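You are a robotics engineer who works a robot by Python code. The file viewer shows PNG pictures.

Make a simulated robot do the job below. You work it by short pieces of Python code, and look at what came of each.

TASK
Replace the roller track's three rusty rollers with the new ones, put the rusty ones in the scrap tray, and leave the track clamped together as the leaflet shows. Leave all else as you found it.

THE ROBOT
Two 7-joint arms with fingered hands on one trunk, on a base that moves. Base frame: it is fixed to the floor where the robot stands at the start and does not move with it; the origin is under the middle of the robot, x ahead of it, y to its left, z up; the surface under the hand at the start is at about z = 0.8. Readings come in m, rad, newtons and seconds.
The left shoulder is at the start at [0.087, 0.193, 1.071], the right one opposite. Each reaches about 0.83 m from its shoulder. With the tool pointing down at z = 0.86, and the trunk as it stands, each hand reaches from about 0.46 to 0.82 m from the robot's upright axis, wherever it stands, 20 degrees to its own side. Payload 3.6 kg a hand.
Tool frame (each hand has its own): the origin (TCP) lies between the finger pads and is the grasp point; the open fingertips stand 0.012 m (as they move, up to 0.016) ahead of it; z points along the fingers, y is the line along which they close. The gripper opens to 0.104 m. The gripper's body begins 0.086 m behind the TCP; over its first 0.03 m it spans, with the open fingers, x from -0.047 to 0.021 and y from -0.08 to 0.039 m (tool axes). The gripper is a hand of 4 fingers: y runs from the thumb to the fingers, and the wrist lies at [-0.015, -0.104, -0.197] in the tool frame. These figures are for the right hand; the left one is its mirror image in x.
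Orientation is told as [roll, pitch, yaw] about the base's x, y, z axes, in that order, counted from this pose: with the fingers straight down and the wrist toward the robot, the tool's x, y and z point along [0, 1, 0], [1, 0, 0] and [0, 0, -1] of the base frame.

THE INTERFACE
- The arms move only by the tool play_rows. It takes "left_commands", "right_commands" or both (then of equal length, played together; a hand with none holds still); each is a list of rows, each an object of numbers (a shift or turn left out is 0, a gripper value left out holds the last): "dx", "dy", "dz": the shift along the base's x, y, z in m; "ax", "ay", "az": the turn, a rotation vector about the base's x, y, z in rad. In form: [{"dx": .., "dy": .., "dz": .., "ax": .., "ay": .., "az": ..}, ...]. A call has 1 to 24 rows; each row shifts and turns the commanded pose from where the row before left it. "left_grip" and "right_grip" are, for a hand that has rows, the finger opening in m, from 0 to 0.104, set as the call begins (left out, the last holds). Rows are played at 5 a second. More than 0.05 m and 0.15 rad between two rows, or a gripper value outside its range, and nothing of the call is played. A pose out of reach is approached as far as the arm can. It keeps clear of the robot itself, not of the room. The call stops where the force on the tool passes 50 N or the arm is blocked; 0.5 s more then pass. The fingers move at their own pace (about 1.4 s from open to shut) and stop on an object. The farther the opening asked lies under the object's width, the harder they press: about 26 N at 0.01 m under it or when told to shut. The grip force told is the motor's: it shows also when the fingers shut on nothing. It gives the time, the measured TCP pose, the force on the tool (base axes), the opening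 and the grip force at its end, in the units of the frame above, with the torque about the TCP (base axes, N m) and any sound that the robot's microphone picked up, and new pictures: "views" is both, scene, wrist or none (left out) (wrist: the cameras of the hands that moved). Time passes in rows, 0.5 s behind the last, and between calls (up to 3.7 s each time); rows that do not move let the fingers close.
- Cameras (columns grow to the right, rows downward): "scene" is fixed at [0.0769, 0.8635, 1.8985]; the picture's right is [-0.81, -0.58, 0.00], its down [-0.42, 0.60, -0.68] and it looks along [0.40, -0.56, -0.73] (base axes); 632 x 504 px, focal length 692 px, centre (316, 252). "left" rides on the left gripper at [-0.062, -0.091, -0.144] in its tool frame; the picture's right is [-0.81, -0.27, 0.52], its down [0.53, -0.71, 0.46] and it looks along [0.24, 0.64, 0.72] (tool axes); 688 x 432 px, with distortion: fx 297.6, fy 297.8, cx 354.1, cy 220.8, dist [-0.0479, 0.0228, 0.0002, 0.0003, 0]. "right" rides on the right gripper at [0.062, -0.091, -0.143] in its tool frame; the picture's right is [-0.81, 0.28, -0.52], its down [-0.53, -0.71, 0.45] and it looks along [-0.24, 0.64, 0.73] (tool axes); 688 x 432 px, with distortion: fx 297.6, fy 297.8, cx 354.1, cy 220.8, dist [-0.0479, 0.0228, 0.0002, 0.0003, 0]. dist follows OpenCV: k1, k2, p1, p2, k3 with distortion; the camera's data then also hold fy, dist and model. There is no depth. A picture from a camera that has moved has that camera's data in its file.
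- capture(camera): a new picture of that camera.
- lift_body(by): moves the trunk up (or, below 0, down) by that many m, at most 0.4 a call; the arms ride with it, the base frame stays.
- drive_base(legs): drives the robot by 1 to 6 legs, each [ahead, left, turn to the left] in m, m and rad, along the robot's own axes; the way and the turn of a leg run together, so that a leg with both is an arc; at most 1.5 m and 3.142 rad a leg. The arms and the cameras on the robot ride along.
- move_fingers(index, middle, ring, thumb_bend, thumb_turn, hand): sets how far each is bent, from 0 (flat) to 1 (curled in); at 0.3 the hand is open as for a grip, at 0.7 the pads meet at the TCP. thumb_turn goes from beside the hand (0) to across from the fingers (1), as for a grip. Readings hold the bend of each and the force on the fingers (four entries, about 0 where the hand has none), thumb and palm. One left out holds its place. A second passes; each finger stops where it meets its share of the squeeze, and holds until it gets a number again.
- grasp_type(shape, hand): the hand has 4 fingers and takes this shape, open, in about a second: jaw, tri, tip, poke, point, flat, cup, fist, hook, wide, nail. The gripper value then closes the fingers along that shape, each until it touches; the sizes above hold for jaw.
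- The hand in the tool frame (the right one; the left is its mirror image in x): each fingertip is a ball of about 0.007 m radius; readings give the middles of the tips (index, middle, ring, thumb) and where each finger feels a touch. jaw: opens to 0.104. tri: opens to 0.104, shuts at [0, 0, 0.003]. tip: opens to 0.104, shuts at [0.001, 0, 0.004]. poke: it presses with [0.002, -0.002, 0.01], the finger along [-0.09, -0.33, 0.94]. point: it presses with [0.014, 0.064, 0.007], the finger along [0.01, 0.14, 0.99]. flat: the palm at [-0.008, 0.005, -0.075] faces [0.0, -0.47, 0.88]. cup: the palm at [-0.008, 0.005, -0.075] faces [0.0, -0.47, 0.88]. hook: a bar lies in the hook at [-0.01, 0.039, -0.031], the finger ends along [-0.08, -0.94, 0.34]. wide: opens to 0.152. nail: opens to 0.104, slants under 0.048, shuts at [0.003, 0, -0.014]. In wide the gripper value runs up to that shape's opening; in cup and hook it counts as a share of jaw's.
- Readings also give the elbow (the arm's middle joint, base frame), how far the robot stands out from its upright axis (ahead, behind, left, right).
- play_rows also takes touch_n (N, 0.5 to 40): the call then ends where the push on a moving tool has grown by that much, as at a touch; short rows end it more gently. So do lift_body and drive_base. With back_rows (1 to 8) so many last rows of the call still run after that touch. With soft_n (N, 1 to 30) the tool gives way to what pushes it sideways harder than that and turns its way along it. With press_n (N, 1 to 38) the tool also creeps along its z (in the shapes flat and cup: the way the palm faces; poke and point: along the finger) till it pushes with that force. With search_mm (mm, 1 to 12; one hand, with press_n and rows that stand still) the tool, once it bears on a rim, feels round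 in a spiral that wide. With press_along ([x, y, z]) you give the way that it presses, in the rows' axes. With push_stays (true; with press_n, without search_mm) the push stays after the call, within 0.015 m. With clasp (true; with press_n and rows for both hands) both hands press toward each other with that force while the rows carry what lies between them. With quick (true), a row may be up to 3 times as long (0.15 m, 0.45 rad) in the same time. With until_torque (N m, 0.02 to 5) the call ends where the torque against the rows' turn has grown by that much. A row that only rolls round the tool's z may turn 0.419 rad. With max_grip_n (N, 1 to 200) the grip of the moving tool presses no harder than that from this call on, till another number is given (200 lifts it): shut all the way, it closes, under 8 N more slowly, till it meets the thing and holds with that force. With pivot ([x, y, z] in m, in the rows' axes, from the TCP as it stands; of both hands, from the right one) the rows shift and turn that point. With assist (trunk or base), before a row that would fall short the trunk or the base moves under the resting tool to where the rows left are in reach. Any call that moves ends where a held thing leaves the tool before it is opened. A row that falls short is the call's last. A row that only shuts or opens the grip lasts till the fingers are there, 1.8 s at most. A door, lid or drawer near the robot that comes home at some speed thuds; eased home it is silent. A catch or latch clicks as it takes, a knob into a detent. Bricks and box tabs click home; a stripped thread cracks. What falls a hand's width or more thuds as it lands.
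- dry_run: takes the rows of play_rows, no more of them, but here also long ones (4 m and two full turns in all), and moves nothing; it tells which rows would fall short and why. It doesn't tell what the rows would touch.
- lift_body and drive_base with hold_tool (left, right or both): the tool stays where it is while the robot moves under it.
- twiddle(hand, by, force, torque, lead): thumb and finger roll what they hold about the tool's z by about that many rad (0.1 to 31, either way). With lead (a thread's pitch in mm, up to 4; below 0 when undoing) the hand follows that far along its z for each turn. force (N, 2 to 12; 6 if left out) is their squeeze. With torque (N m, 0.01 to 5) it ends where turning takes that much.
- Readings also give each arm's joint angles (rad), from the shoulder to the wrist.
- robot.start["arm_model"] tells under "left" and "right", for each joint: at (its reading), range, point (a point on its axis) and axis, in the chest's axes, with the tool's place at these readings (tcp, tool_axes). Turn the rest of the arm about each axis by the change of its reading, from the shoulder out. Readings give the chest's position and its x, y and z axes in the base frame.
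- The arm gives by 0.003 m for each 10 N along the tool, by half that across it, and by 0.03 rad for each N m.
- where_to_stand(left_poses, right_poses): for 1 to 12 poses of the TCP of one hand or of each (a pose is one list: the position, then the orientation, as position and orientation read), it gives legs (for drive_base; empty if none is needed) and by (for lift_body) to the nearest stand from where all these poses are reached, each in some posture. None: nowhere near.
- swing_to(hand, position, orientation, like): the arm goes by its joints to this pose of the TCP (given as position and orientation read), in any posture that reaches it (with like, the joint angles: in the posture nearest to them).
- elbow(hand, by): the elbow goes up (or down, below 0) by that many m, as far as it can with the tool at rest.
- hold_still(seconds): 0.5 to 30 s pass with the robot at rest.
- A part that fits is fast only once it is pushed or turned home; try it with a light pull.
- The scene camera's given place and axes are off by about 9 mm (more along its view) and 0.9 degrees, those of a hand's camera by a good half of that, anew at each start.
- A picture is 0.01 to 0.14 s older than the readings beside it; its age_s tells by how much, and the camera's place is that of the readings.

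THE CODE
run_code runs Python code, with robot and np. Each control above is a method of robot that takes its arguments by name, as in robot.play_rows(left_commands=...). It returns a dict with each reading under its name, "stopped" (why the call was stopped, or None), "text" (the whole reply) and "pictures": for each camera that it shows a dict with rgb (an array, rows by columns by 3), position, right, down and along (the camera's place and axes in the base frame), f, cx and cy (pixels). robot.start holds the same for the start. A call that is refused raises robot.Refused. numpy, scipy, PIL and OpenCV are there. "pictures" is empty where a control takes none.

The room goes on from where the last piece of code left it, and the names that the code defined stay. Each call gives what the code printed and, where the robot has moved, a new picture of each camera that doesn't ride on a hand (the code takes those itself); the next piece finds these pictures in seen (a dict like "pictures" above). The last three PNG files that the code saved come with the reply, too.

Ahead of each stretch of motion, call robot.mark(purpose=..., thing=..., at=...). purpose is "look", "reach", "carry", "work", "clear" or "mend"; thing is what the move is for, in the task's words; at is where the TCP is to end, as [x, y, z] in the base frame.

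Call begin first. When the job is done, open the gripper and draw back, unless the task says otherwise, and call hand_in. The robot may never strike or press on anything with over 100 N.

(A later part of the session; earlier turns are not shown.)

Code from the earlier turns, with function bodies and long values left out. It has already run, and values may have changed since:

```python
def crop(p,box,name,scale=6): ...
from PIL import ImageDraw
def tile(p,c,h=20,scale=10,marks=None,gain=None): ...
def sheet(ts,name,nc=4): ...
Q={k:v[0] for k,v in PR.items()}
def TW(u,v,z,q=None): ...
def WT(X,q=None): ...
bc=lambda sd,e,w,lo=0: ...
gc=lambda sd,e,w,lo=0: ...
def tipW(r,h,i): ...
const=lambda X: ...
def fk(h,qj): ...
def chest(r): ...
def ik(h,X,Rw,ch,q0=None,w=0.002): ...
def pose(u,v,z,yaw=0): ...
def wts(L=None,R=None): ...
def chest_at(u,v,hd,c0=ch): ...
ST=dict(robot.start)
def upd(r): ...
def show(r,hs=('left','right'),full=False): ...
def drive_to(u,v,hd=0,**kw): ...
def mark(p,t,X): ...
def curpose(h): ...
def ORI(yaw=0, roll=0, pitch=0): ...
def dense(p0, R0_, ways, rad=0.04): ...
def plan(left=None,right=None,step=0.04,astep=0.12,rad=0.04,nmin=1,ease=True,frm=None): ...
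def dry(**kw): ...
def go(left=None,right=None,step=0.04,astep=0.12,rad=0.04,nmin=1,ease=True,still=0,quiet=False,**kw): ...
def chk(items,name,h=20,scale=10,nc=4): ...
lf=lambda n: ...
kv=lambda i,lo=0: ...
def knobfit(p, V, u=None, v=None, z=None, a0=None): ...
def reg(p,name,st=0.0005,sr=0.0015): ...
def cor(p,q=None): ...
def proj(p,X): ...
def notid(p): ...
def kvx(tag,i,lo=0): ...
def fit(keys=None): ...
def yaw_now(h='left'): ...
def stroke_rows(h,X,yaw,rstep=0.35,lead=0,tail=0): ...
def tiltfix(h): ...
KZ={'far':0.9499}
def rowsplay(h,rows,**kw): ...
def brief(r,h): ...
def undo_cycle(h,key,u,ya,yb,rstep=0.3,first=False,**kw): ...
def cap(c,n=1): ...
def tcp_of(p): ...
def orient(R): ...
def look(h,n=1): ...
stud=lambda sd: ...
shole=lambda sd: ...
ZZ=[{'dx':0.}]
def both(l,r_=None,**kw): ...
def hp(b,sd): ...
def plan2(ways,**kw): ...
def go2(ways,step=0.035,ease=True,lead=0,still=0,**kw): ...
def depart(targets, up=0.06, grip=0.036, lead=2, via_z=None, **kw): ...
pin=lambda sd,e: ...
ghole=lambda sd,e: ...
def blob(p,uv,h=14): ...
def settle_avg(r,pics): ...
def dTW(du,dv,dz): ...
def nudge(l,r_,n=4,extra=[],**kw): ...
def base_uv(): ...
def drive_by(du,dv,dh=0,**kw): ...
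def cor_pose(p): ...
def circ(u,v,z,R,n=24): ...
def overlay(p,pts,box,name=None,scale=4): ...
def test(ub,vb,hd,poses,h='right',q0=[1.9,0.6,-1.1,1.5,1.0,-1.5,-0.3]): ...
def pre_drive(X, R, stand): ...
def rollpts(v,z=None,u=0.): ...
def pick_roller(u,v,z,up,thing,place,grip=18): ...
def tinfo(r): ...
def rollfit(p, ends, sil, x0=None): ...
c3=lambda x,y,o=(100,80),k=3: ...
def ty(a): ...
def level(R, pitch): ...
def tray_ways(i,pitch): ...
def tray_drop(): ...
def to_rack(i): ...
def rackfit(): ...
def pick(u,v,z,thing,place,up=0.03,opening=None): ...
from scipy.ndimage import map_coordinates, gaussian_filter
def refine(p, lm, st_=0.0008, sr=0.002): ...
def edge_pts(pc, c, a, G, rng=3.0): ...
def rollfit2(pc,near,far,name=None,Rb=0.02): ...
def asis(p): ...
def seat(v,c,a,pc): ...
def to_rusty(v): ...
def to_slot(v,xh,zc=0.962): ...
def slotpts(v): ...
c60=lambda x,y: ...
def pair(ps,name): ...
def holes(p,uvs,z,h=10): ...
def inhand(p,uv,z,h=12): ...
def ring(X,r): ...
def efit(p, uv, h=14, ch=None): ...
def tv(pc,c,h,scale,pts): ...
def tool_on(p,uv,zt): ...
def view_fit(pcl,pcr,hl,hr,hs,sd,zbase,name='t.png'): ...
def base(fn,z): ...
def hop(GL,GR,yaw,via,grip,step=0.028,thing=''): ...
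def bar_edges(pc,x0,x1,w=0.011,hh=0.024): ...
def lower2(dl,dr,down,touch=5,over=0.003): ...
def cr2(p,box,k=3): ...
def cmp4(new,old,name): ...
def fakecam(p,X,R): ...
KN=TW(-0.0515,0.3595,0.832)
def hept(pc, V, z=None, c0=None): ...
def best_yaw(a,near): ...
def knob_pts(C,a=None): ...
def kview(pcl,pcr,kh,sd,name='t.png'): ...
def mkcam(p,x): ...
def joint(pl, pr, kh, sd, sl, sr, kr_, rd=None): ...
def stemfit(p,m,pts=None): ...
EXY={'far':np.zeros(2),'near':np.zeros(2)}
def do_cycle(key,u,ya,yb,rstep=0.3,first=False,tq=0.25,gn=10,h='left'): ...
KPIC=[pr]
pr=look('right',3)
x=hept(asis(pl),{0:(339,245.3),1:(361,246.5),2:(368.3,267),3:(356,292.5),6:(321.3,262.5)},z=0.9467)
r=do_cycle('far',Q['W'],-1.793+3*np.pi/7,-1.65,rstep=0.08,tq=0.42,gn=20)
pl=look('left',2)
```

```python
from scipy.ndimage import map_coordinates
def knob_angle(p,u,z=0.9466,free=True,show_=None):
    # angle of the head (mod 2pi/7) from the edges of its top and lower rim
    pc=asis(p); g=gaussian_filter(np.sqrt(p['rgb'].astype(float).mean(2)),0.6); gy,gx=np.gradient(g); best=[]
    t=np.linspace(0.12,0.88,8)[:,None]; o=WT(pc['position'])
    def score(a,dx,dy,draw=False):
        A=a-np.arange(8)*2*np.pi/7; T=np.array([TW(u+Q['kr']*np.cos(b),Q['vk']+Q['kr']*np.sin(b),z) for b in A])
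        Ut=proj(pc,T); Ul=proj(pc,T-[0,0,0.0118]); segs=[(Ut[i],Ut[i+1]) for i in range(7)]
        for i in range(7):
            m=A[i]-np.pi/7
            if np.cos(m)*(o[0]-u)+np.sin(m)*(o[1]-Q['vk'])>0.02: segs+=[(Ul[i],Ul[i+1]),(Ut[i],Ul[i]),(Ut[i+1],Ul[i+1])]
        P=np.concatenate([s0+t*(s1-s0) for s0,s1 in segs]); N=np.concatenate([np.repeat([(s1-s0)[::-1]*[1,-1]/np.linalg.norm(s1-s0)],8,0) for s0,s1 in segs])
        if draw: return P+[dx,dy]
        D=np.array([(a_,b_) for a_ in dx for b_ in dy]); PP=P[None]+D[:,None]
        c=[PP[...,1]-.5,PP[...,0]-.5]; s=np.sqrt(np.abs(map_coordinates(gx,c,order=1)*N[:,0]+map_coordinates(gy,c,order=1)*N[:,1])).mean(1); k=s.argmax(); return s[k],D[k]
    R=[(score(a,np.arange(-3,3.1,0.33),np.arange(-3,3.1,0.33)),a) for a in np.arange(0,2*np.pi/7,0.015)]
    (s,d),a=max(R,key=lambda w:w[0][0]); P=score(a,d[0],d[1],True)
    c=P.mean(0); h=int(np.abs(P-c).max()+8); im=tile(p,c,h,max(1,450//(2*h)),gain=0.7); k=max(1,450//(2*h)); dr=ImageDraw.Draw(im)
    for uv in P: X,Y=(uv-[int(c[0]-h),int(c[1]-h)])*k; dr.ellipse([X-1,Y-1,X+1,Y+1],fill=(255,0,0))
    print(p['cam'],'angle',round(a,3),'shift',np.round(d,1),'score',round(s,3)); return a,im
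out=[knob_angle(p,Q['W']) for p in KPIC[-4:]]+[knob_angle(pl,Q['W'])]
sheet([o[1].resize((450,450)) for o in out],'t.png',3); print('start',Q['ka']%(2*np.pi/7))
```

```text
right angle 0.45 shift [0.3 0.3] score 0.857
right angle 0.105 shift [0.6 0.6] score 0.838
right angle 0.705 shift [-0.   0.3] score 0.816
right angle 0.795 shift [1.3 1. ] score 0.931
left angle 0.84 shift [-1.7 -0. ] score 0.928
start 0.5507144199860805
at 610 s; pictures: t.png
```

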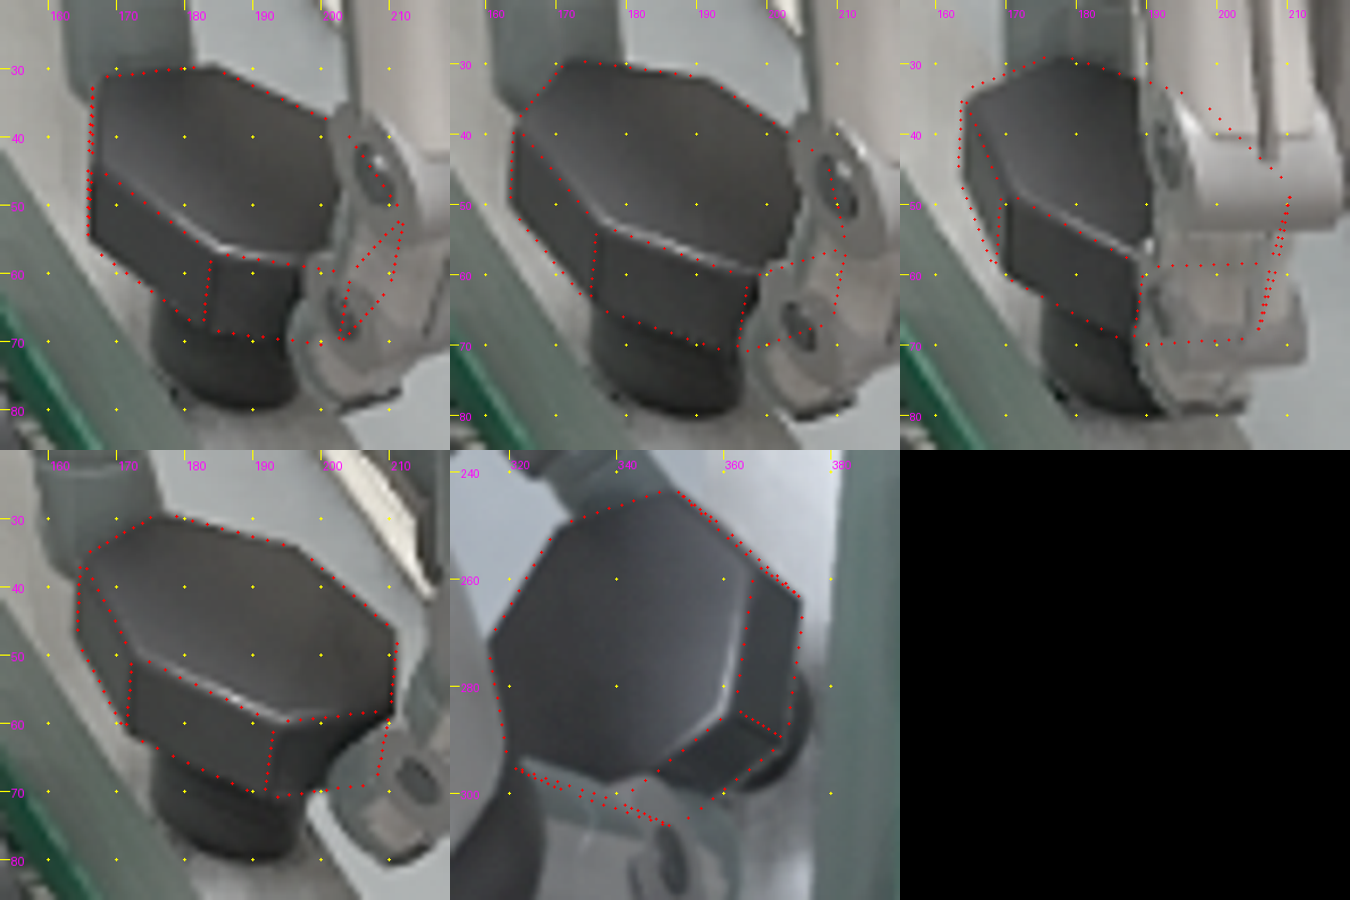

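```python
r=rowsplay('left',[dict(az=-0.06)]*5+ZZ,until_torque=0.45); brief(r,'left'); print(r['left_touch'],r['left_fingertips'])
KPIC.append(look('right',3)); pl=look('left',2)
out=[knob_angle(KPIC[-1],Q['W']),knob_angle(pl,Q['W'])]; sheet([o[1].resize((450,450)) for o in out],'t.png',3)
```

```text
t 611.8 None [ 0.1192 -0.0321  0.9421] [ 0.001  -0.004  -1.4112] F [1.4, -3.4, 0.7] None T [-0.01, -0.01, 0.14] w 0.0291 gf 19.9 []
[[-0.0002, 0.0191, 0.0039], None, None, [-0.0033, -0.0209, 0.0025]] [[0.0008, 0.0229, 0.0045], [0.0085, -0.0026, -0.0585], [0.0251, -0.0049, -0.0659], [-0.0046, -0.0249, 0.0028]]
right angle 0.825 shift [0.3 0.6] score 0.889
left angle 0.84 shift [-0.4  1. ] score 0.801
at 612 s; pictures: scene, t.png
```

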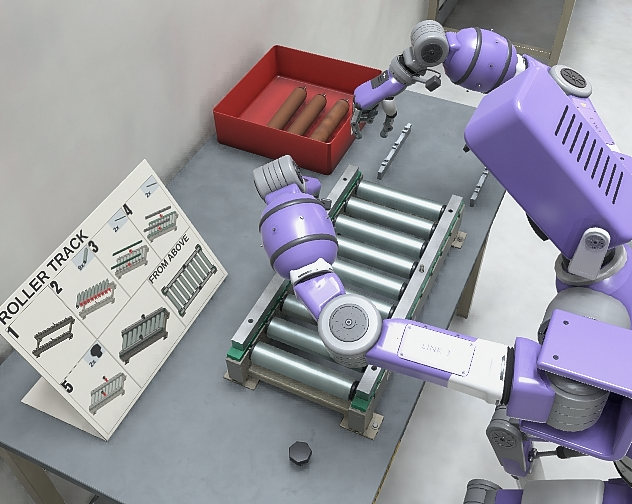

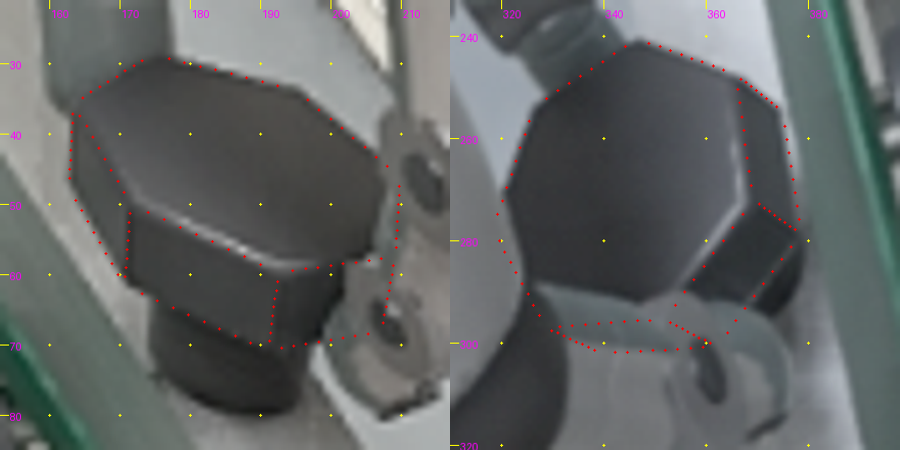

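```python
r=rowsplay('left',[dict(az=-0.05)]*4+ZZ,until_torque=0.36); brief(r,'left'); print(r['left_touch'],r['left_fingertips'])
KPIC.append(look('right',3)); pl=look('left',2)
out=[knob_angle(KPIC[-1],Q['W']),knob_angle(pl,Q['W'])]; sheet([o[1].resize((450,450)) for o in out],'t.png',3)
```

```text
t 613.3 stopped in row 5 (left hand): the torque grew by the amount asked; the commanded pose is now the measured one [ 0.1212 -0.0298  0.9423] [ 0.     -0.007  -1.5622] F [-1.4, -2.4, -0.7] None T [-0.08, -0.03, 0.46] w 0.0328 gf 20.3 []
[[-0.0064, 0.019, 0.0042], None, None, [-0.0042, -0.0198, 0.0037]] [[-0.0064, 0.0229, 0.0053], [0.0085, -0.0026, -0.0585], [0.0251, -0.0049, -0.0659], [-0.0046, -0.0249, 0.0028]]
right angle 0.795 shift [1.3 1.6] score 0.765
left angle 0.675 shift [-0.   0.6] score 0.795
at 613 s; pictures: scene, t.png
```

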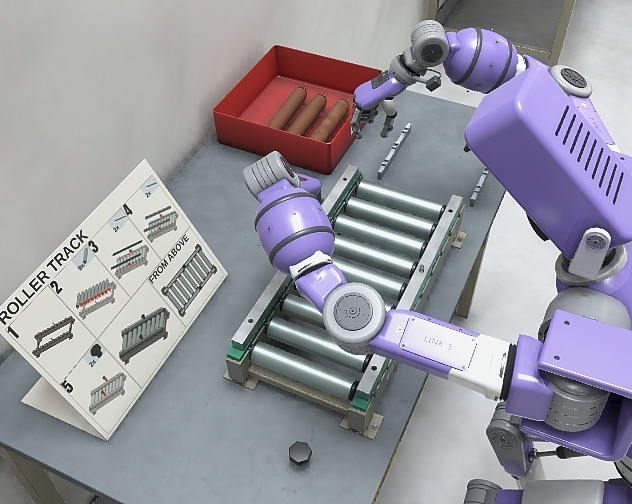

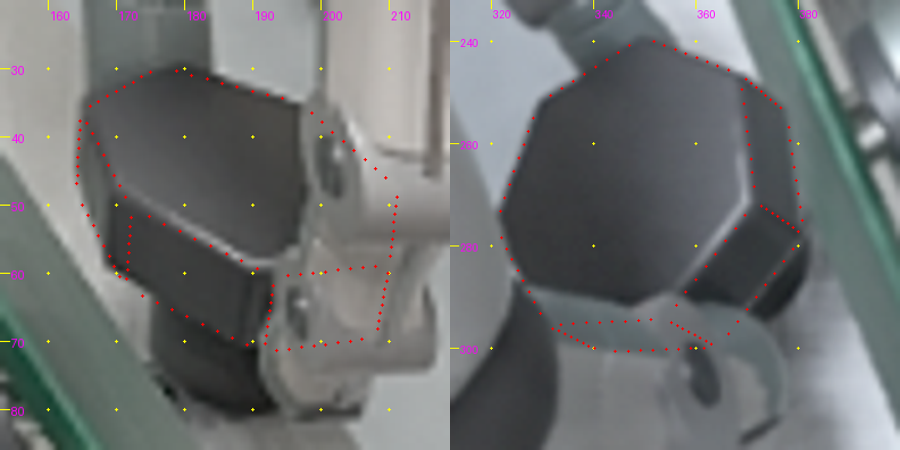

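```python
S_k=np.array([-0.57,-0.05,0.]); b0,hd=base_uv(); D=S_k[:2]-b0; print(D)
for u,v,z,y in ((0.012,-0.36,1.0,0.5),(0.012,-0.36,1.0,1.0),(-0.06,-0.33,1.0,0.9),(-0.1,-0.32,1.0,0.7),(-0.12,-0.31,1.0,0.6)):
    o=fakecam(pr,TW(u,v,z),ORI(y)); print((u,v,z,y),np.round(proj(o,np.array([stud(-1)(Q),stud(-1)(Q)+[0,0,0.04]]))).ravel(),WT(o['position']),np.linalg.norm(o['position']-stud(-1)(Q)))
p,_=curpose('left'); q,Rq=curpose('right')
XR=TW(-0.10-D[0],-0.33-D[1],1.0)
rows=plan(left=[(np.r_[p[:2],0.985],None,0.02),(np.r_[KN[:2],0.975],ORI(0.25),0.04),(np.r_[KN[:2],0.872],None)],right=[(q,None,0.0001),(XR,ORI(0.7),0.0001),(XR,None)],step=0.036,astep=0.135)
for k in rows: rows[k]=ZZ*3+rows[k]+ZZ
print(len(rows['left_commands']),robot.dry_run(**rows)['text'])
for k in rows: print(np.round(np.cumsum([[w.get(a,0) for a in ('dx','dy','dz','az')] for w in rows[k]],0),3))
```

```text
[-0.0769 -0.0805]
(0.012, -0.36, 1.0, 0.5) [-277.  -94. -509. -296.] [-0.0976 -0.3492  1.1435] 0.38442196774549936
(0.012, -0.36, 1.0, 1.0) [145. -14. 144. -60.] [-0.0893 -0.4031  1.1435] 0.4306401614516735
(-0.06, -0.33, 1.0, 0.9) [191.  27. 196. -13.] [-0.1651 -0.3627  1.1435] 0.39799176120931856
(-0.1, -0.32, 1.0, 0.7) [173.  34. 176.  -8.] [-0.2095 -0.3312  1.1435] 0.3802268691030106
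(-0.12, -0.31, 1.0, 0.6) [167.  40. 170.  -2.] [-0.2301 -0.3102  1.1435] 0.36954590325483727
23 every row is in reach
left fingertips at the last pose, as now bent (base frame): [[0.436, 0.444, 0.868], [0.408, 0.447, 0.932], [0.399, 0.462, 0.939], [0.392, 0.427, 0.87]]
right fingertips at the last pose, as now bent (base frame): [[0.562, -0.135, 0.996], [0.55, -0.164, 1.047], [0.56, -0.177, 1.056], [0.529, -0.175, 0.997]]
[[ 0.     0.     0.     0.   ]
 [ 0.     0.     0.     0.   ]
 [ 0.     0.     0.     0.   ]
 [ 0.     0.     0.014  0.   ]
 [-0.004  0.006  0.04   0.019]
 [-0.02   0.03   0.042  0.151]
 [-0.037  0.056  0.041  0.283]
 [-0.055  0.081  0.041  0.416]
 [-0.072  0.107  0.04   0.548]
 [-0.09   0.133  0.039  0.68 ]
 [-0.107  0.159  0.038  0.813]
 [-0.124  0.185  0.038  0.945]
 [-0.142  0.211  0.037  1.077]
 [-0.159  0.237  0.036  1.21 ]
 [-0.177  0.263  0.036  1.342]
 [-0.194  0.289  0.035  1.474]
 [-0.211  0.315  0.034  1.606]
 [-0.227  0.338  0.03   1.739]
 [-0.237  0.353  0.009  1.81 ]
 [-0.238  0.355 -0.026  1.81 ]
 [-0.238  0.355 -0.056  1.81 ]
 [-0.238  0.355 -0.07   1.81 ]
 [-0.238  0.355 -0.07   1.81 ]]
[[ 0.     0.     0.     0.   ]
 [ 0.     0.     0.     0.   ]
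 [ 0.     0.     0.     0.   ]
 [ 0.     0.     0.     0.   ]
 [-0.001  0.     0.     0.002]
 [-0.01   0.001  0.     0.017]
 [-0.018  0.002  0.     0.031]
 [-0.027  0.002  0.     0.046]
 [-0.035  0.003  0.     0.06 ]
 [-0.044  0.004  0.     0.075]
 [-0.052  0.005  0.001  0.089]
 [-0.061  0.005  0.001  0.104]
 [-0.069  0.006  0.001  0.118]
 [-0.078  0.007  0.001  0.133]
 [-0.086  0.008  0.001  0.147]
 [-0.095  0.008  0.001  0.162]
 [-0.103  0.009  0.001  0.176]
 [-0.111  0.01   0.001  0.191]
 [-0.116  0.01   0.001  0.199]
 [-0.116  0.01   0.001  0.199]
 [-0.116  0.01   0.001  0.199]
 [-0.116  0.01   0.001  0.199]
 [-0.116  0.01   0.001  0.199]]
at 613 s; pictures: scene
```

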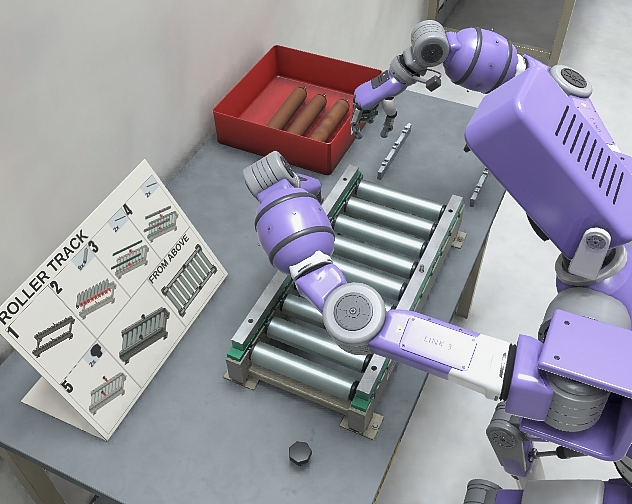

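```python
mark('clear','far knob',np.r_[p[:2],0.985]); mark('reach','near knob',KN-[0,0,0.003])
r=upd(robot.play_rows(**rows,left_grip=0.05)); show(r)
pl=look('left',3); pr=look('right',3); settle_avg(r,[pl,pr]); pair([(pl,pr)],'a.png')
c=proj(asis(pl),KN); tv(asis(pl),c,45,10,[ring(KN,0.0191)]).save('t.png')
ps=cap('scene',3); crop(ps,(270,190,350,270),'c.png',10)
```

```text
t 618.9 stopped: None
  left uvz [-0.0529  0.359   0.8742] ori [-0.003  -0.001   0.2378] F [0.2, -0.2, 0.7] T [-0.02, -0.02, 0.0] w 0.0506 gf 0.1 ff [0.0, 0.0, 0.0, 0.0, 0.0, 0.0]
  right uvz [-0.0243 -0.2503  0.9999] ori [-0.003   0.003   0.6958] F [0.1, 0.4, -0.1] T [-0.02, 0.04, 0.01] w 0.035 gf 0.1 ff [0.0, 0.1, 0.0, 0.0, 0.1, 0.0]
  | left joints allow a turn about the tool's z of: [3.84, -1.92]
  | right joints allow a turn about the tool's z of: [2.967, -2.793]
at 619 s; pictures: scene, a.png, t.png, c.png
```

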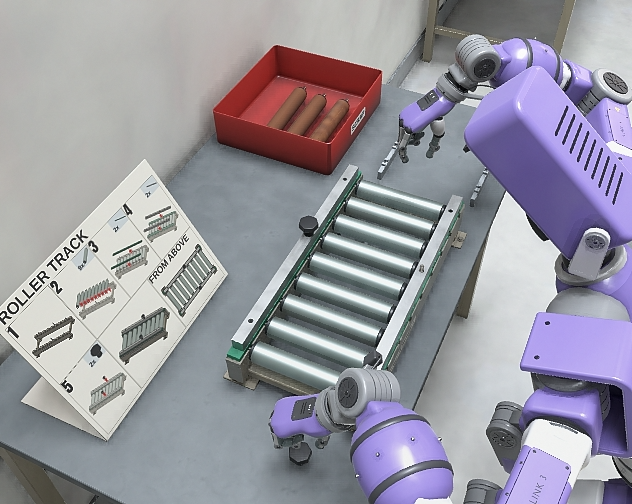

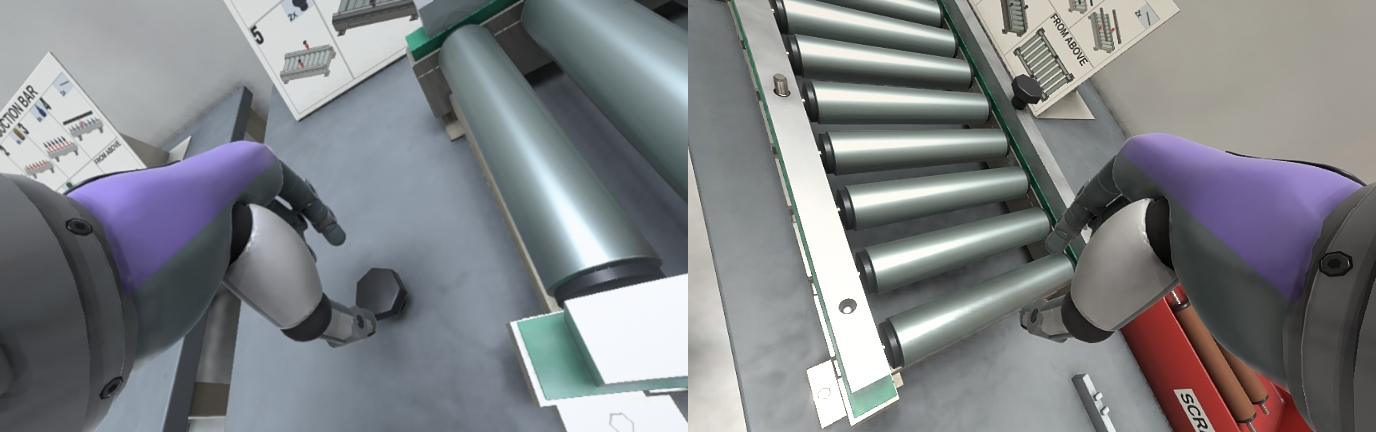

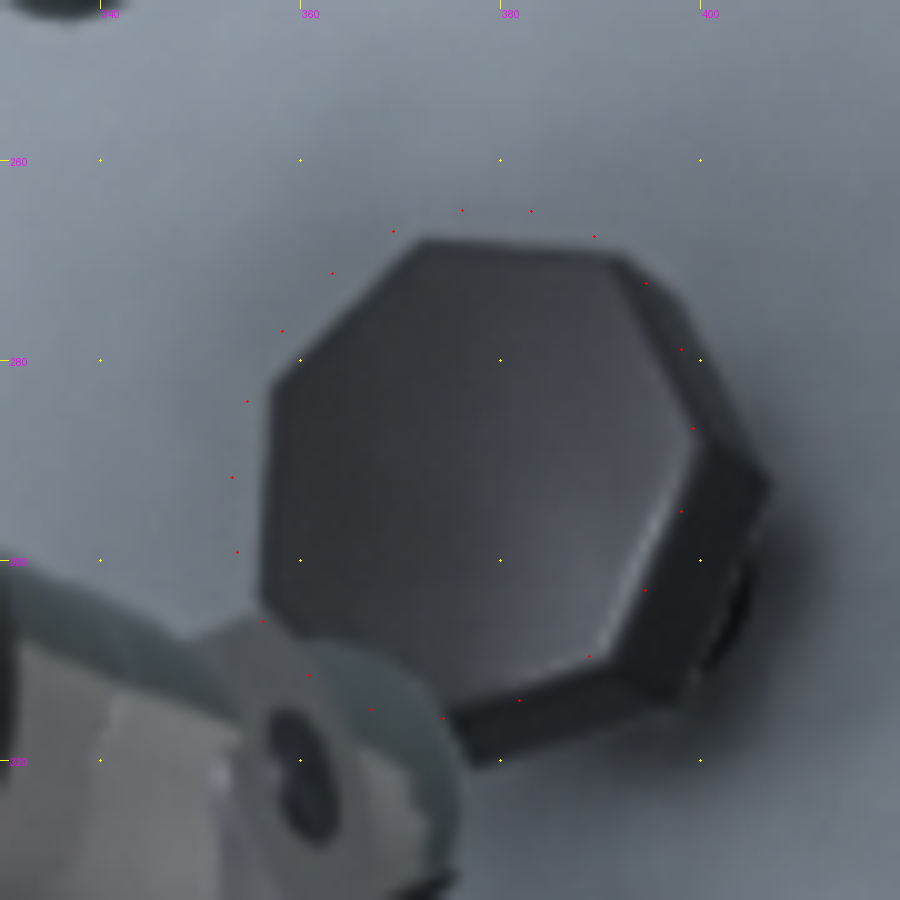

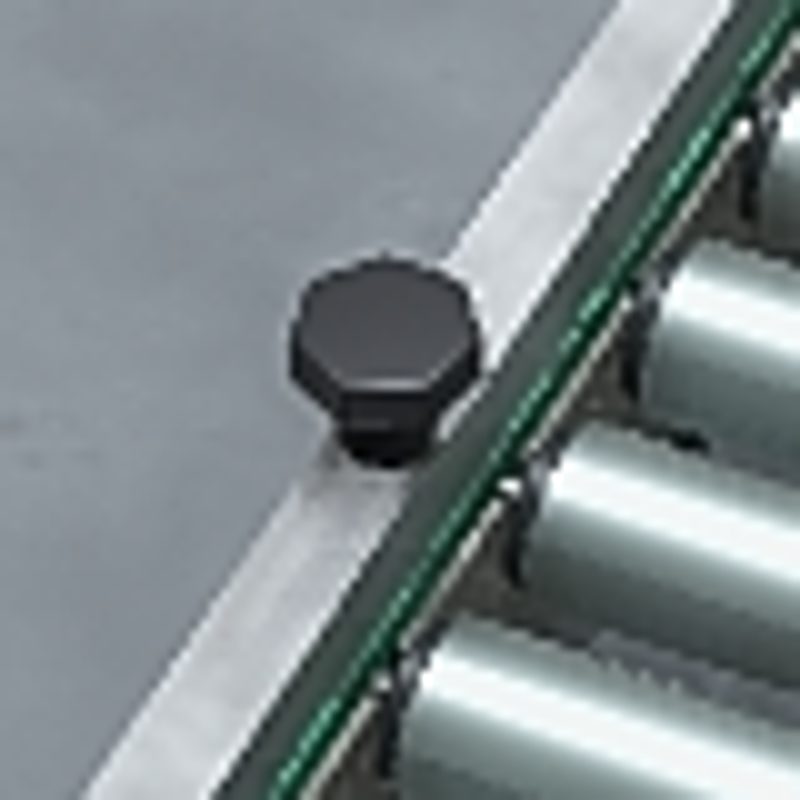

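```python
a_,im=knob_angle(pr,Q['W']); im.save('u.png')
V={0:(372,267.8),1:(391.8,269.2),2:(400.5,288),3:(390.7,310.2),5:(355.7,304),6:(357.3,282.5)}
x=hept(asis(pl),V,z=0.8318); y=best_yaw(x[3],0.25); print('yaw',y,'tcp',WT(tcp_of(pl)[0]),WT(np.array(ST['left_position'])))
G=TW(x[0],x[1],0.8318-0.0028)+(np.array(ST['left_position'])-tcp_of(pl)[0])*[1,1,0]
r=go(left=[(G+[0,0,0.015],ORI(y),0.01),(G,None)],step=0.015,astep=0.1,still=1)
pl=look('left',2); settle_avg(r,[pl]); print(WT(np.array(ST['left_position'])))
c=proj(asis(pl),TW(*x[:3])); tv(asis(pl),c,50,9,[ring(TW(*x[:3]),0.0191)]).save('t.png')
```

```text
right angle 0.735 shift [-0.   0.6] score 1.085
knob [-0.0527  0.3589  0.8318  0.0553] res 0.42
yaw 0.2796758382055986 tcp [-0.0525  0.3594  0.8745] [-0.0527  0.3592  0.8743]
t 620.3 stopped: None
  left uvz [-0.0515  0.3575  0.8281] ori [0.002  0.     0.2788] F [0.7, -0.7, -0.3] T [0.01, 0.0, 0.0] w 0.0506 gf 0.1 ff [0.1, 0.0, 0.0, 0.0, 0.1, 0.1]
  | left joints allow a turn about the tool's z of: [4.014, -1.745]
[-0.0509  0.3574  0.828 ]
at 620 s; pictures: scene, u.png, t.png
```

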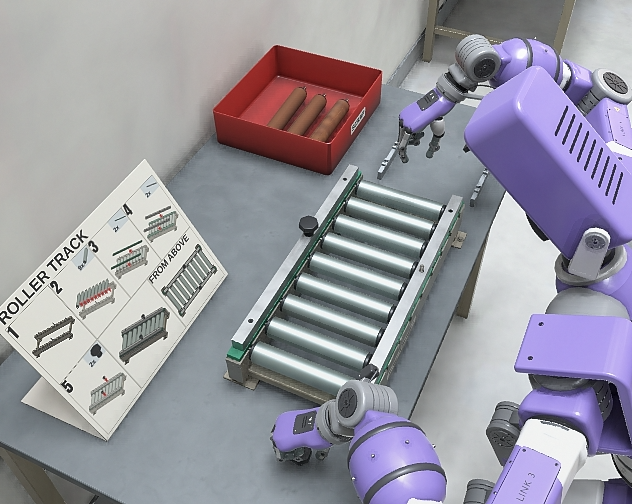

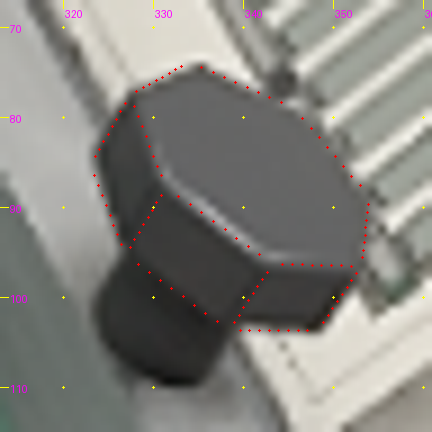

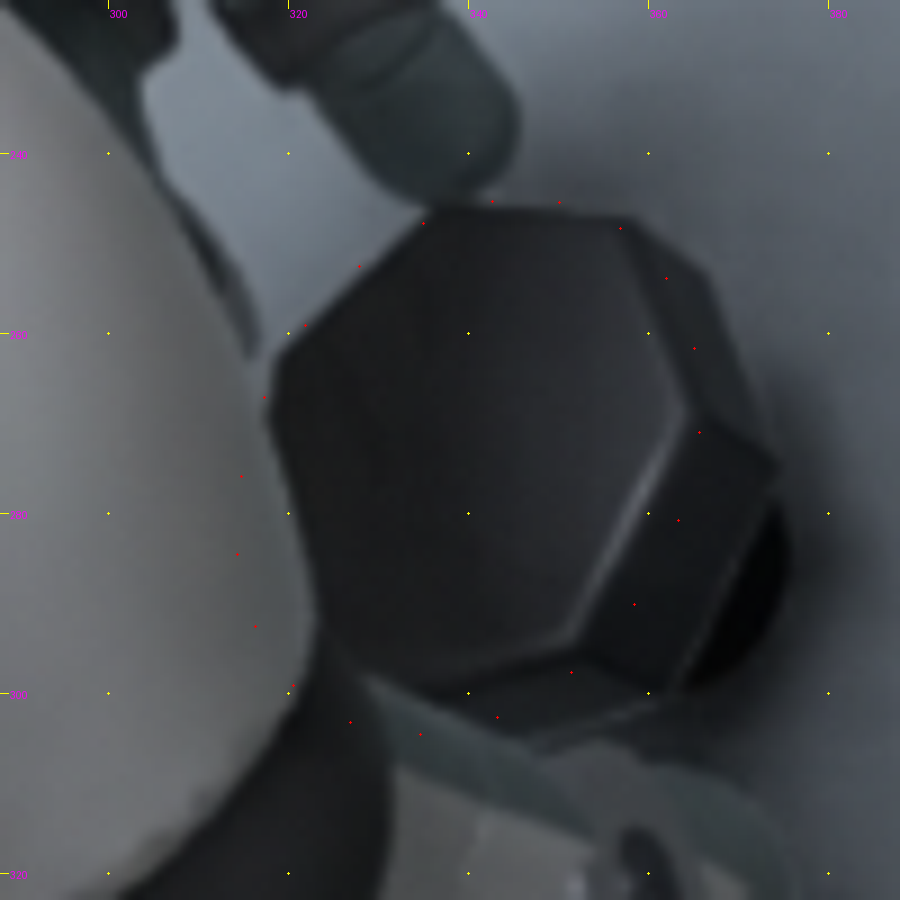

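```python
V2={0:(336,245.7),1:(358.3,247),2:(366,268.5),3:(351.7,294.3),6:(318.8,262.5)}
x2=hept(asis(pl),V2,z=0.8318); T,Rt=tcp_of(pl); print('tool',Rt.T@(TW(*x2[:3])-T))
d=TW(*x2[:3])-T; d[2]=(0.8318-0.0028)-(T[2]+ST['left_position'][2])/2; print(d)
r=rowsplay('left',[dict(dx=float(d[0]),dy=float(d[1]),dz=float(d[2]))]+ZZ*2,grip=0.02,max_grip_n=10); brief(r,'left'); print(r['left_touch'])
mark('carry','near knob',TW(-0.118,Q['vk'],0.949))
r=rowsplay('left',[dict(dz=0.003),dict(dz=0.007),dict(dz=0.01),dict(dz=0.005)]); brief(r,'left'); print(r['left_touch'])
pl=look('left',3); settle_avg(r,[pl]); tile(pl,(345,270),50,9,gain=0.7).save('t.png')
```

```text
knob [-0.0514  0.359   0.8318  0.0638] res 1.06
tool [ 0.002  -0.0006 -0.0038]
[-0.0014  0.0015  0.001 ]
t 621.4 None [-0.0534  0.3594  0.8283] [0.002  0.     0.2788] F [0.3, -0.2, 0.5] [0.13, -0.13, 0.39] T [-0.02, -0.01, -0.02] w 0.0359 gf 10.5 []
[[-0.0001, 0.0186, 0.0039], None, None, [0.0001, -0.0201, 0.0028]]
t 622.6 None [-0.0516  0.3611  0.8537] [0.002  0.     0.2788] F [0.0, 1.2, -0.2] None T [-0.01, -0.03, -0.04] w 0.0335 gf 10.1 []
[[0.0001, 0.0192, 0.0047], None, None, [0.0001, -0.0208, 0.0027]]
at 623 s; pictures: scene, t.png
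```

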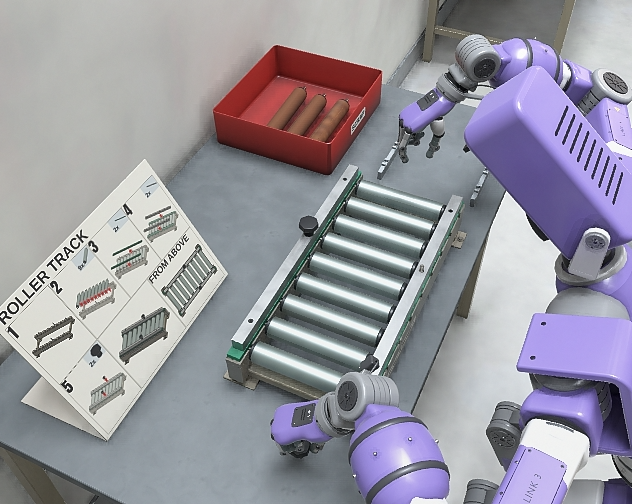

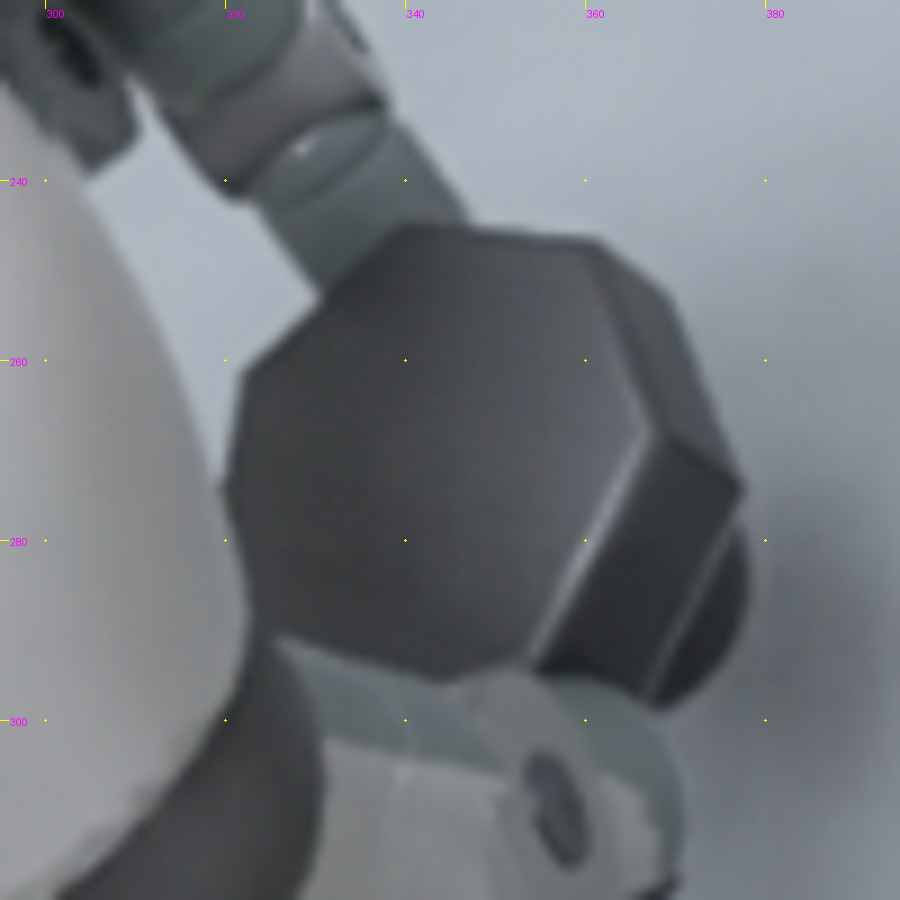

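```python
V3={0:(339.3,244.8),1:(361.2,246.7),2:(368.3,268.3),3:(354,294),6:(322,261.3)}
T,Rt=tcp_of(pl); x3=hept(asis(pl),V3,z=T[2]+0.0027); kh=Rt.T@(TW(*x3[:3])-T); print('in hand',kh)
b0,hd=base_uv(); D=S_k[:2]-b0
YK=0.9; X=TW(-Q['W']-D[0],Q['vk']-D[1],0.975)-ORI(YK)@kh
p,_=curpose('left')
ws=[(np.r_[p[:2],0.975],None,0.04),(X,ORI(YK))]
rows=dry(left=ws,step=0.036)
d0=X-p; test_rows=[dict(dz=0.12),dict(dx=float(d0[0]),dy=float(d0[1]),dz=float(d0[2]-0.12-0.028),az=float(YK-yaw_now()))]+[dict(az=-0.359)]*10+[dict(az=0.359)]*10
print(robot.dry_run(left_commands=test_rows)['text'])
```

```text
knob [-0.0519  0.3622  0.8586  0.0386] res 0.92
in hand [ 0.0006 -0.0004 -0.0027]
14 rows: every row is in reach
every row is in reach
left fingertips at the last pose, as now bent (base frame): [[0.487, 0.159, 0.939], [0.468, 0.138, 1.002], [0.452, 0.145, 1.01], [0.464, 0.115, 0.941]]
at 623 s; pictures: scene
```

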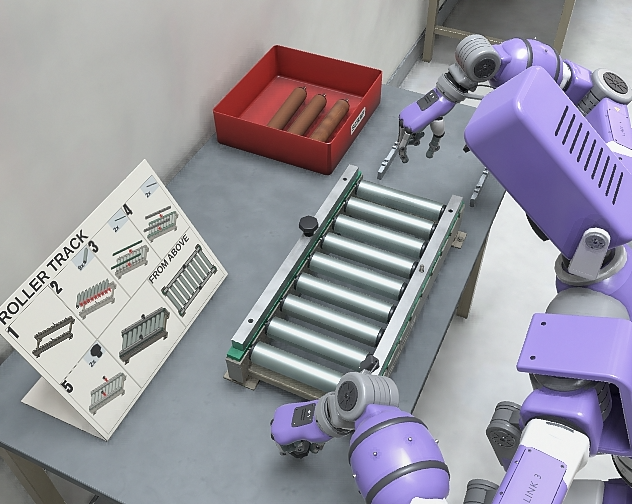

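```python
r=go(left=ws,step=0.036); print(r['left_touch'])
if not r['stopped']:
    r=drive_by(D[0],D[1],0); show(r)
    pl=look('left',3); pr=look('right',3); settle_avg(r,[pl]); pair([(pl,pr)],'a.png')
    kview(asis(pl),asis(pr),kh,-1)
    C0=asis(pl)['tcp']+asis(pl)['Rt']@kh; m=proj(asis(pr),C0-[0,0,0.0318]); print(m,proj(asis(pl),base(stud(-1),Q['zb'])),proj(asis(pr),base(stud(-1),Q['zb'])))
```

```text
t 625.8 stopped: None
  left uvz [-0.0415  0.0487  0.9696] ori [0.     0.003  0.8958] F [-0.2, -0.6, 0.5] T [0.03, 0.02, 0.02] w 0.0336 gf 10.3 ff [9.1, 0.1, 0.1, 0.0, 9.0, 0.1]
  | left joints allow a turn about the tool's z of: [5.061, -1.047]
[[-0.0004, 0.0191, 0.0045], None, None, [-0.0008, -0.0197, 0.0032]]
base (array([-0.5731, -0.0536]), np.float64(-0.004063774731834585))
t 627.7 stopped: None
  left uvz [-0.1207 -0.0304  0.9706] ori [-0.003   0.002   0.8918] F [0.3, -0.3, 0.7] T [-0.03, 0.02, 0.0] w 0.0336 gf 10.3 ff [9.3, 0.0, 0.1, 0.0, 9.3, 0.0]
  right uvz [-0.1017 -0.33    1.0005] ori [-0.001   0.006   0.6978] F [-0.3, 0.1, -0.4] T [0.01, 0.01, 0.01] w 0.035 gf 0.0 ff [0.1, 0.0, 0.1, 0.1, 0.0, 0.1]
knob top [-0.0028 -0.0003  0.9726]
[173.6801  13.0157] [384.2279 292.2385] [175.0369  37.8795]
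at 628 s; pictures: scene, a.png, t.png
```

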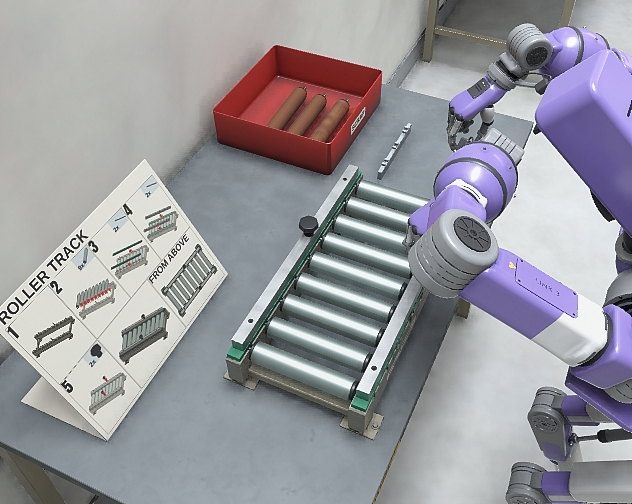

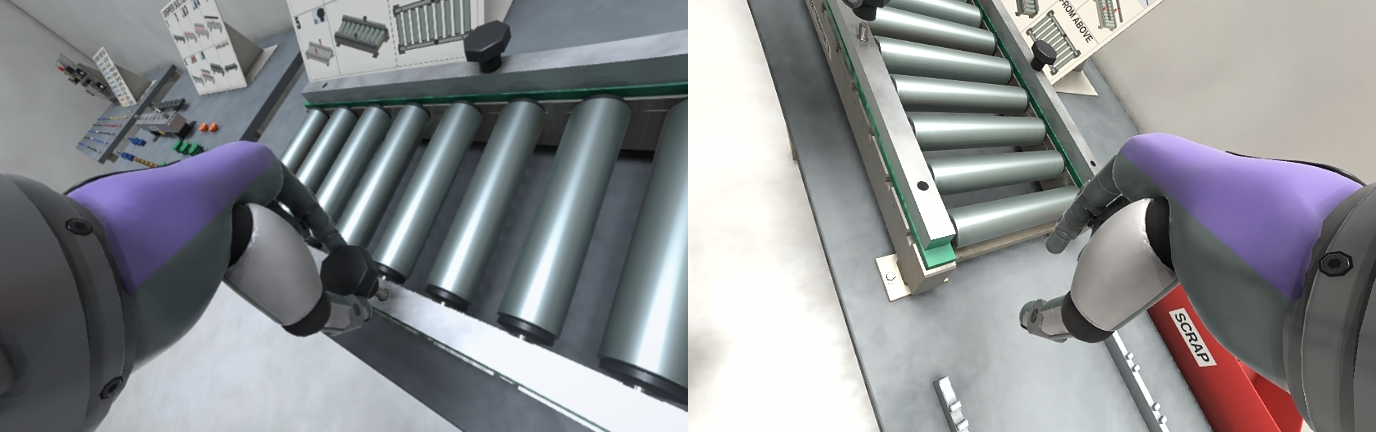

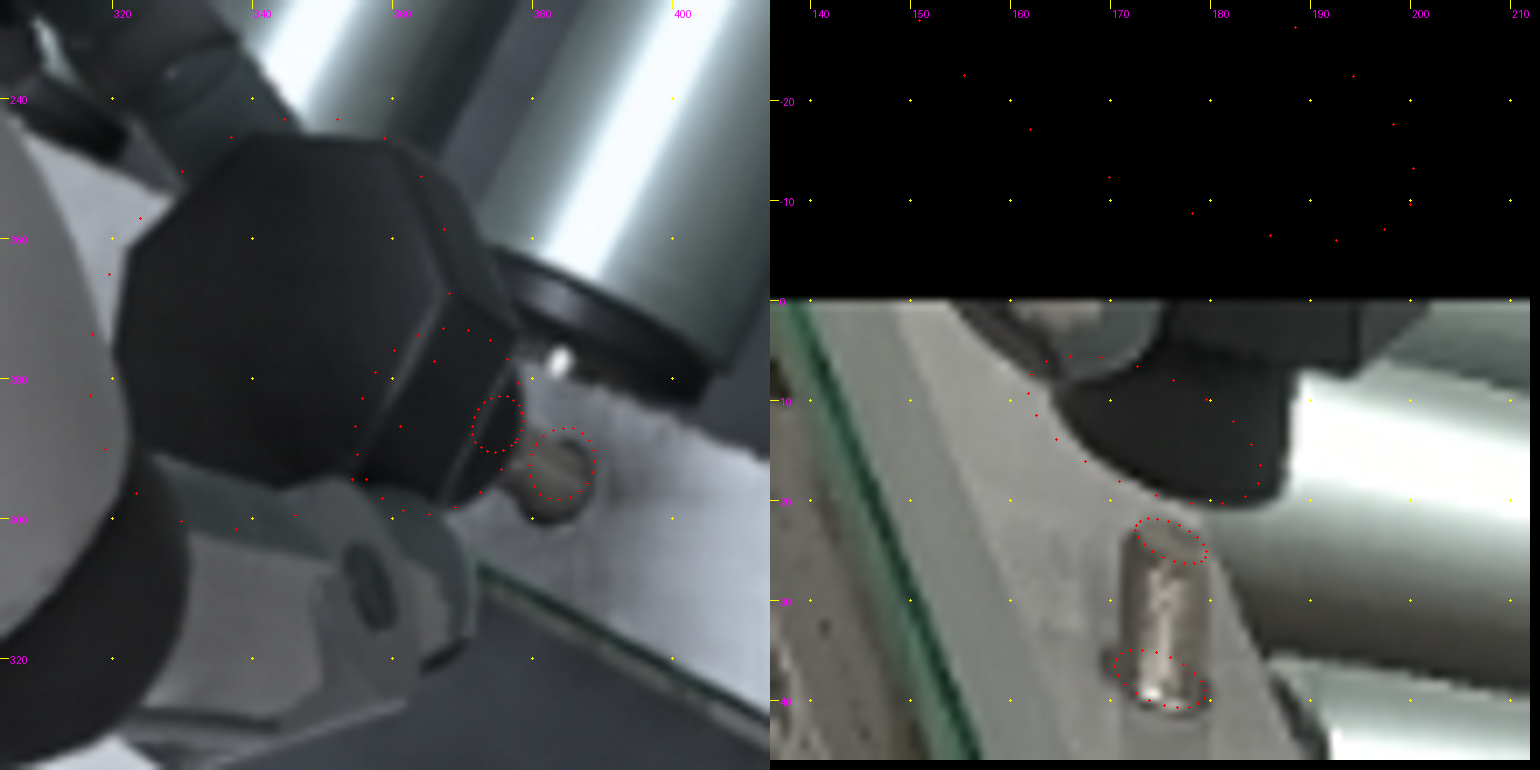

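```python
o=stemfit(pr,m)
a,b,kh2,C=joint(pl,pr,kh,-1,np.array([383.6,294.6]),np.array([175.3,38.3]),m+np.array(o[2:]),np.array(r['left_position']))
kview(a,b,kh2,-1)
tile(pl,(380,290),16,25,gain=0.7).save('u.png')
```

```text
[[ 0.009   8.3089  2.6     1.    ]
 [ 0.0095  8.5072  2.4     0.6   ]
 [ 0.01    8.3243  2.4     0.2   ]
 [ 0.0105  7.8028  2.2    -0.4   ]]
res [ 0.2 -0.6  0.2  0.  -0.2 -0.1] kh [ 0.0005 -0.0003 -0.0026]
knob top [-0.0012 -0.0002  0.9729]
at 628 s; pictures: t.png, u.png
```

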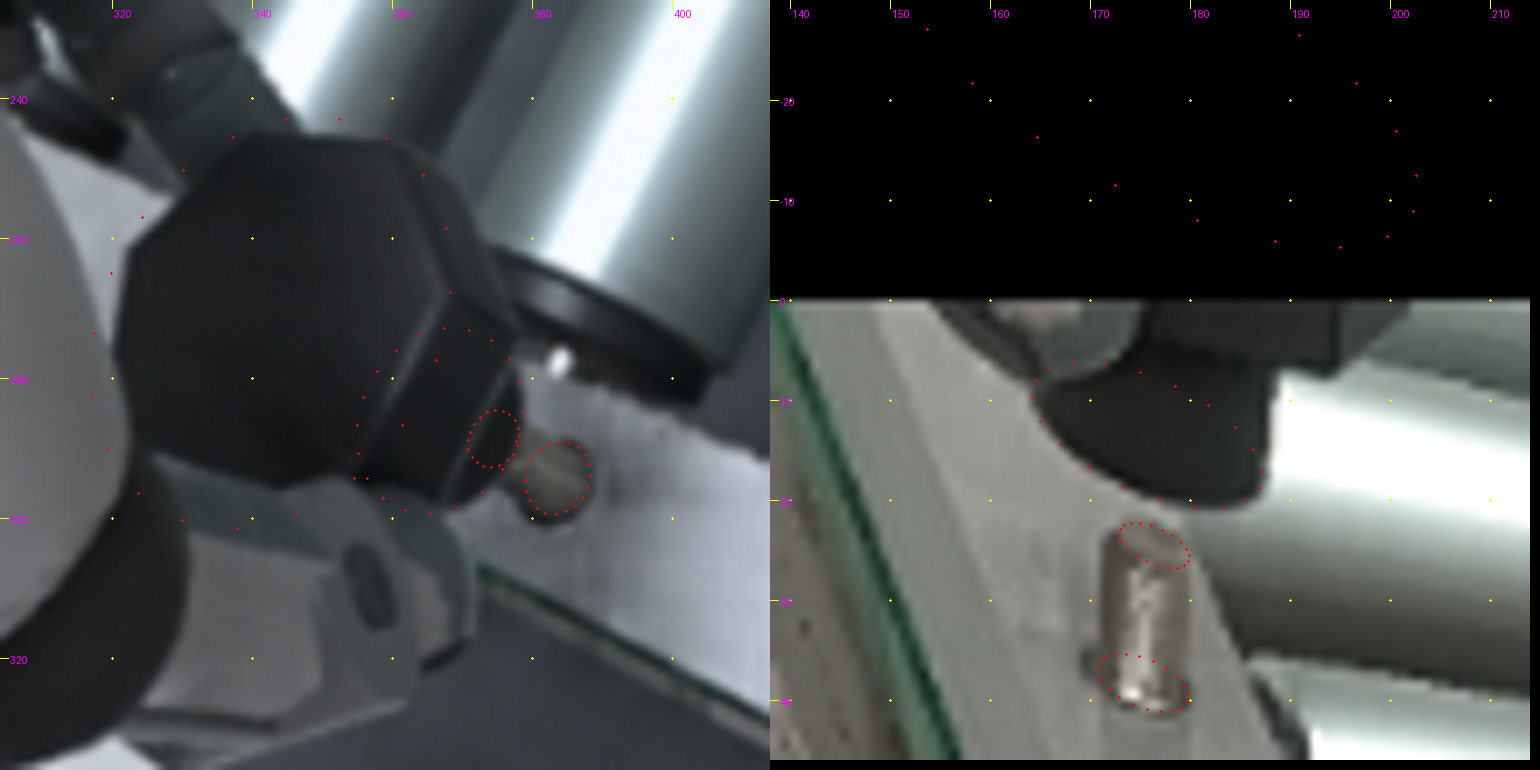

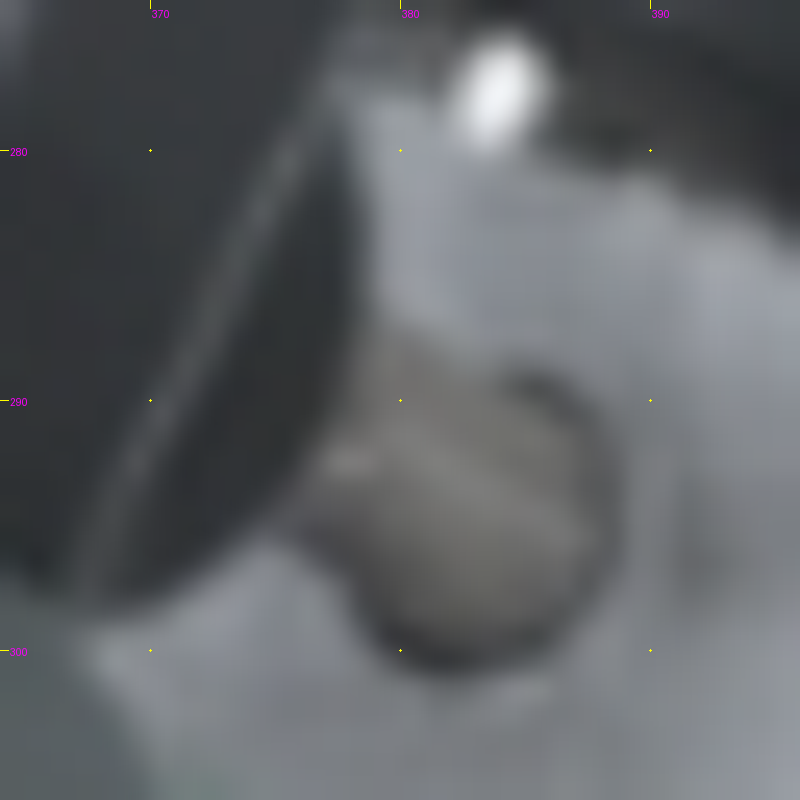

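```python
rows=[dTW(0.0006,0.0001,-0.002),dTW(0.0003,0.0001,-0.003)]+[dict(dz=-0.003)]*4+[dict(dz=-0.002)]*4
r=rowsplay('left',rows,touch_n=3.5); brief(r,'left'); print(r['left_touch'])
pl=look('left',3); pr=look('right',3); kview(asis(pl),asis(pr),kh2,-1)
C0=asis(pl)['tcp']+asis(pl)['Rt']@kh; m=proj(asis(pr),C0-[0,0,0.0318]); print(m,proj(asis(pl),base(stud(-1),Q['zb'])),proj(asis(pr),base(stud(-1),Q['zb'])))
```

```text
t 630.3 stopped in row 10 (left hand): the force on the tool changed by as much as was asked; the commanded pose now lies on the row's line, as far along as the tool got [-0.1187 -0.0302  0.9489] [-0.003   0.      0.8918] F [0.0, -1.3, 1.5] None T [-0.01, 0.02, 0.0] w 0.0333 gf 9.1 []
[[-0.0011, 0.0181, 0.0039], None, None, [0.0003, -0.0195, 0.0034]]
knob top [ 0.0003 -0.0005  0.951 ]
[175.8746  34.2956] [368.7867 287.8075] [175.2474  37.7731]
at 630 s; pictures: scene, t.png
```

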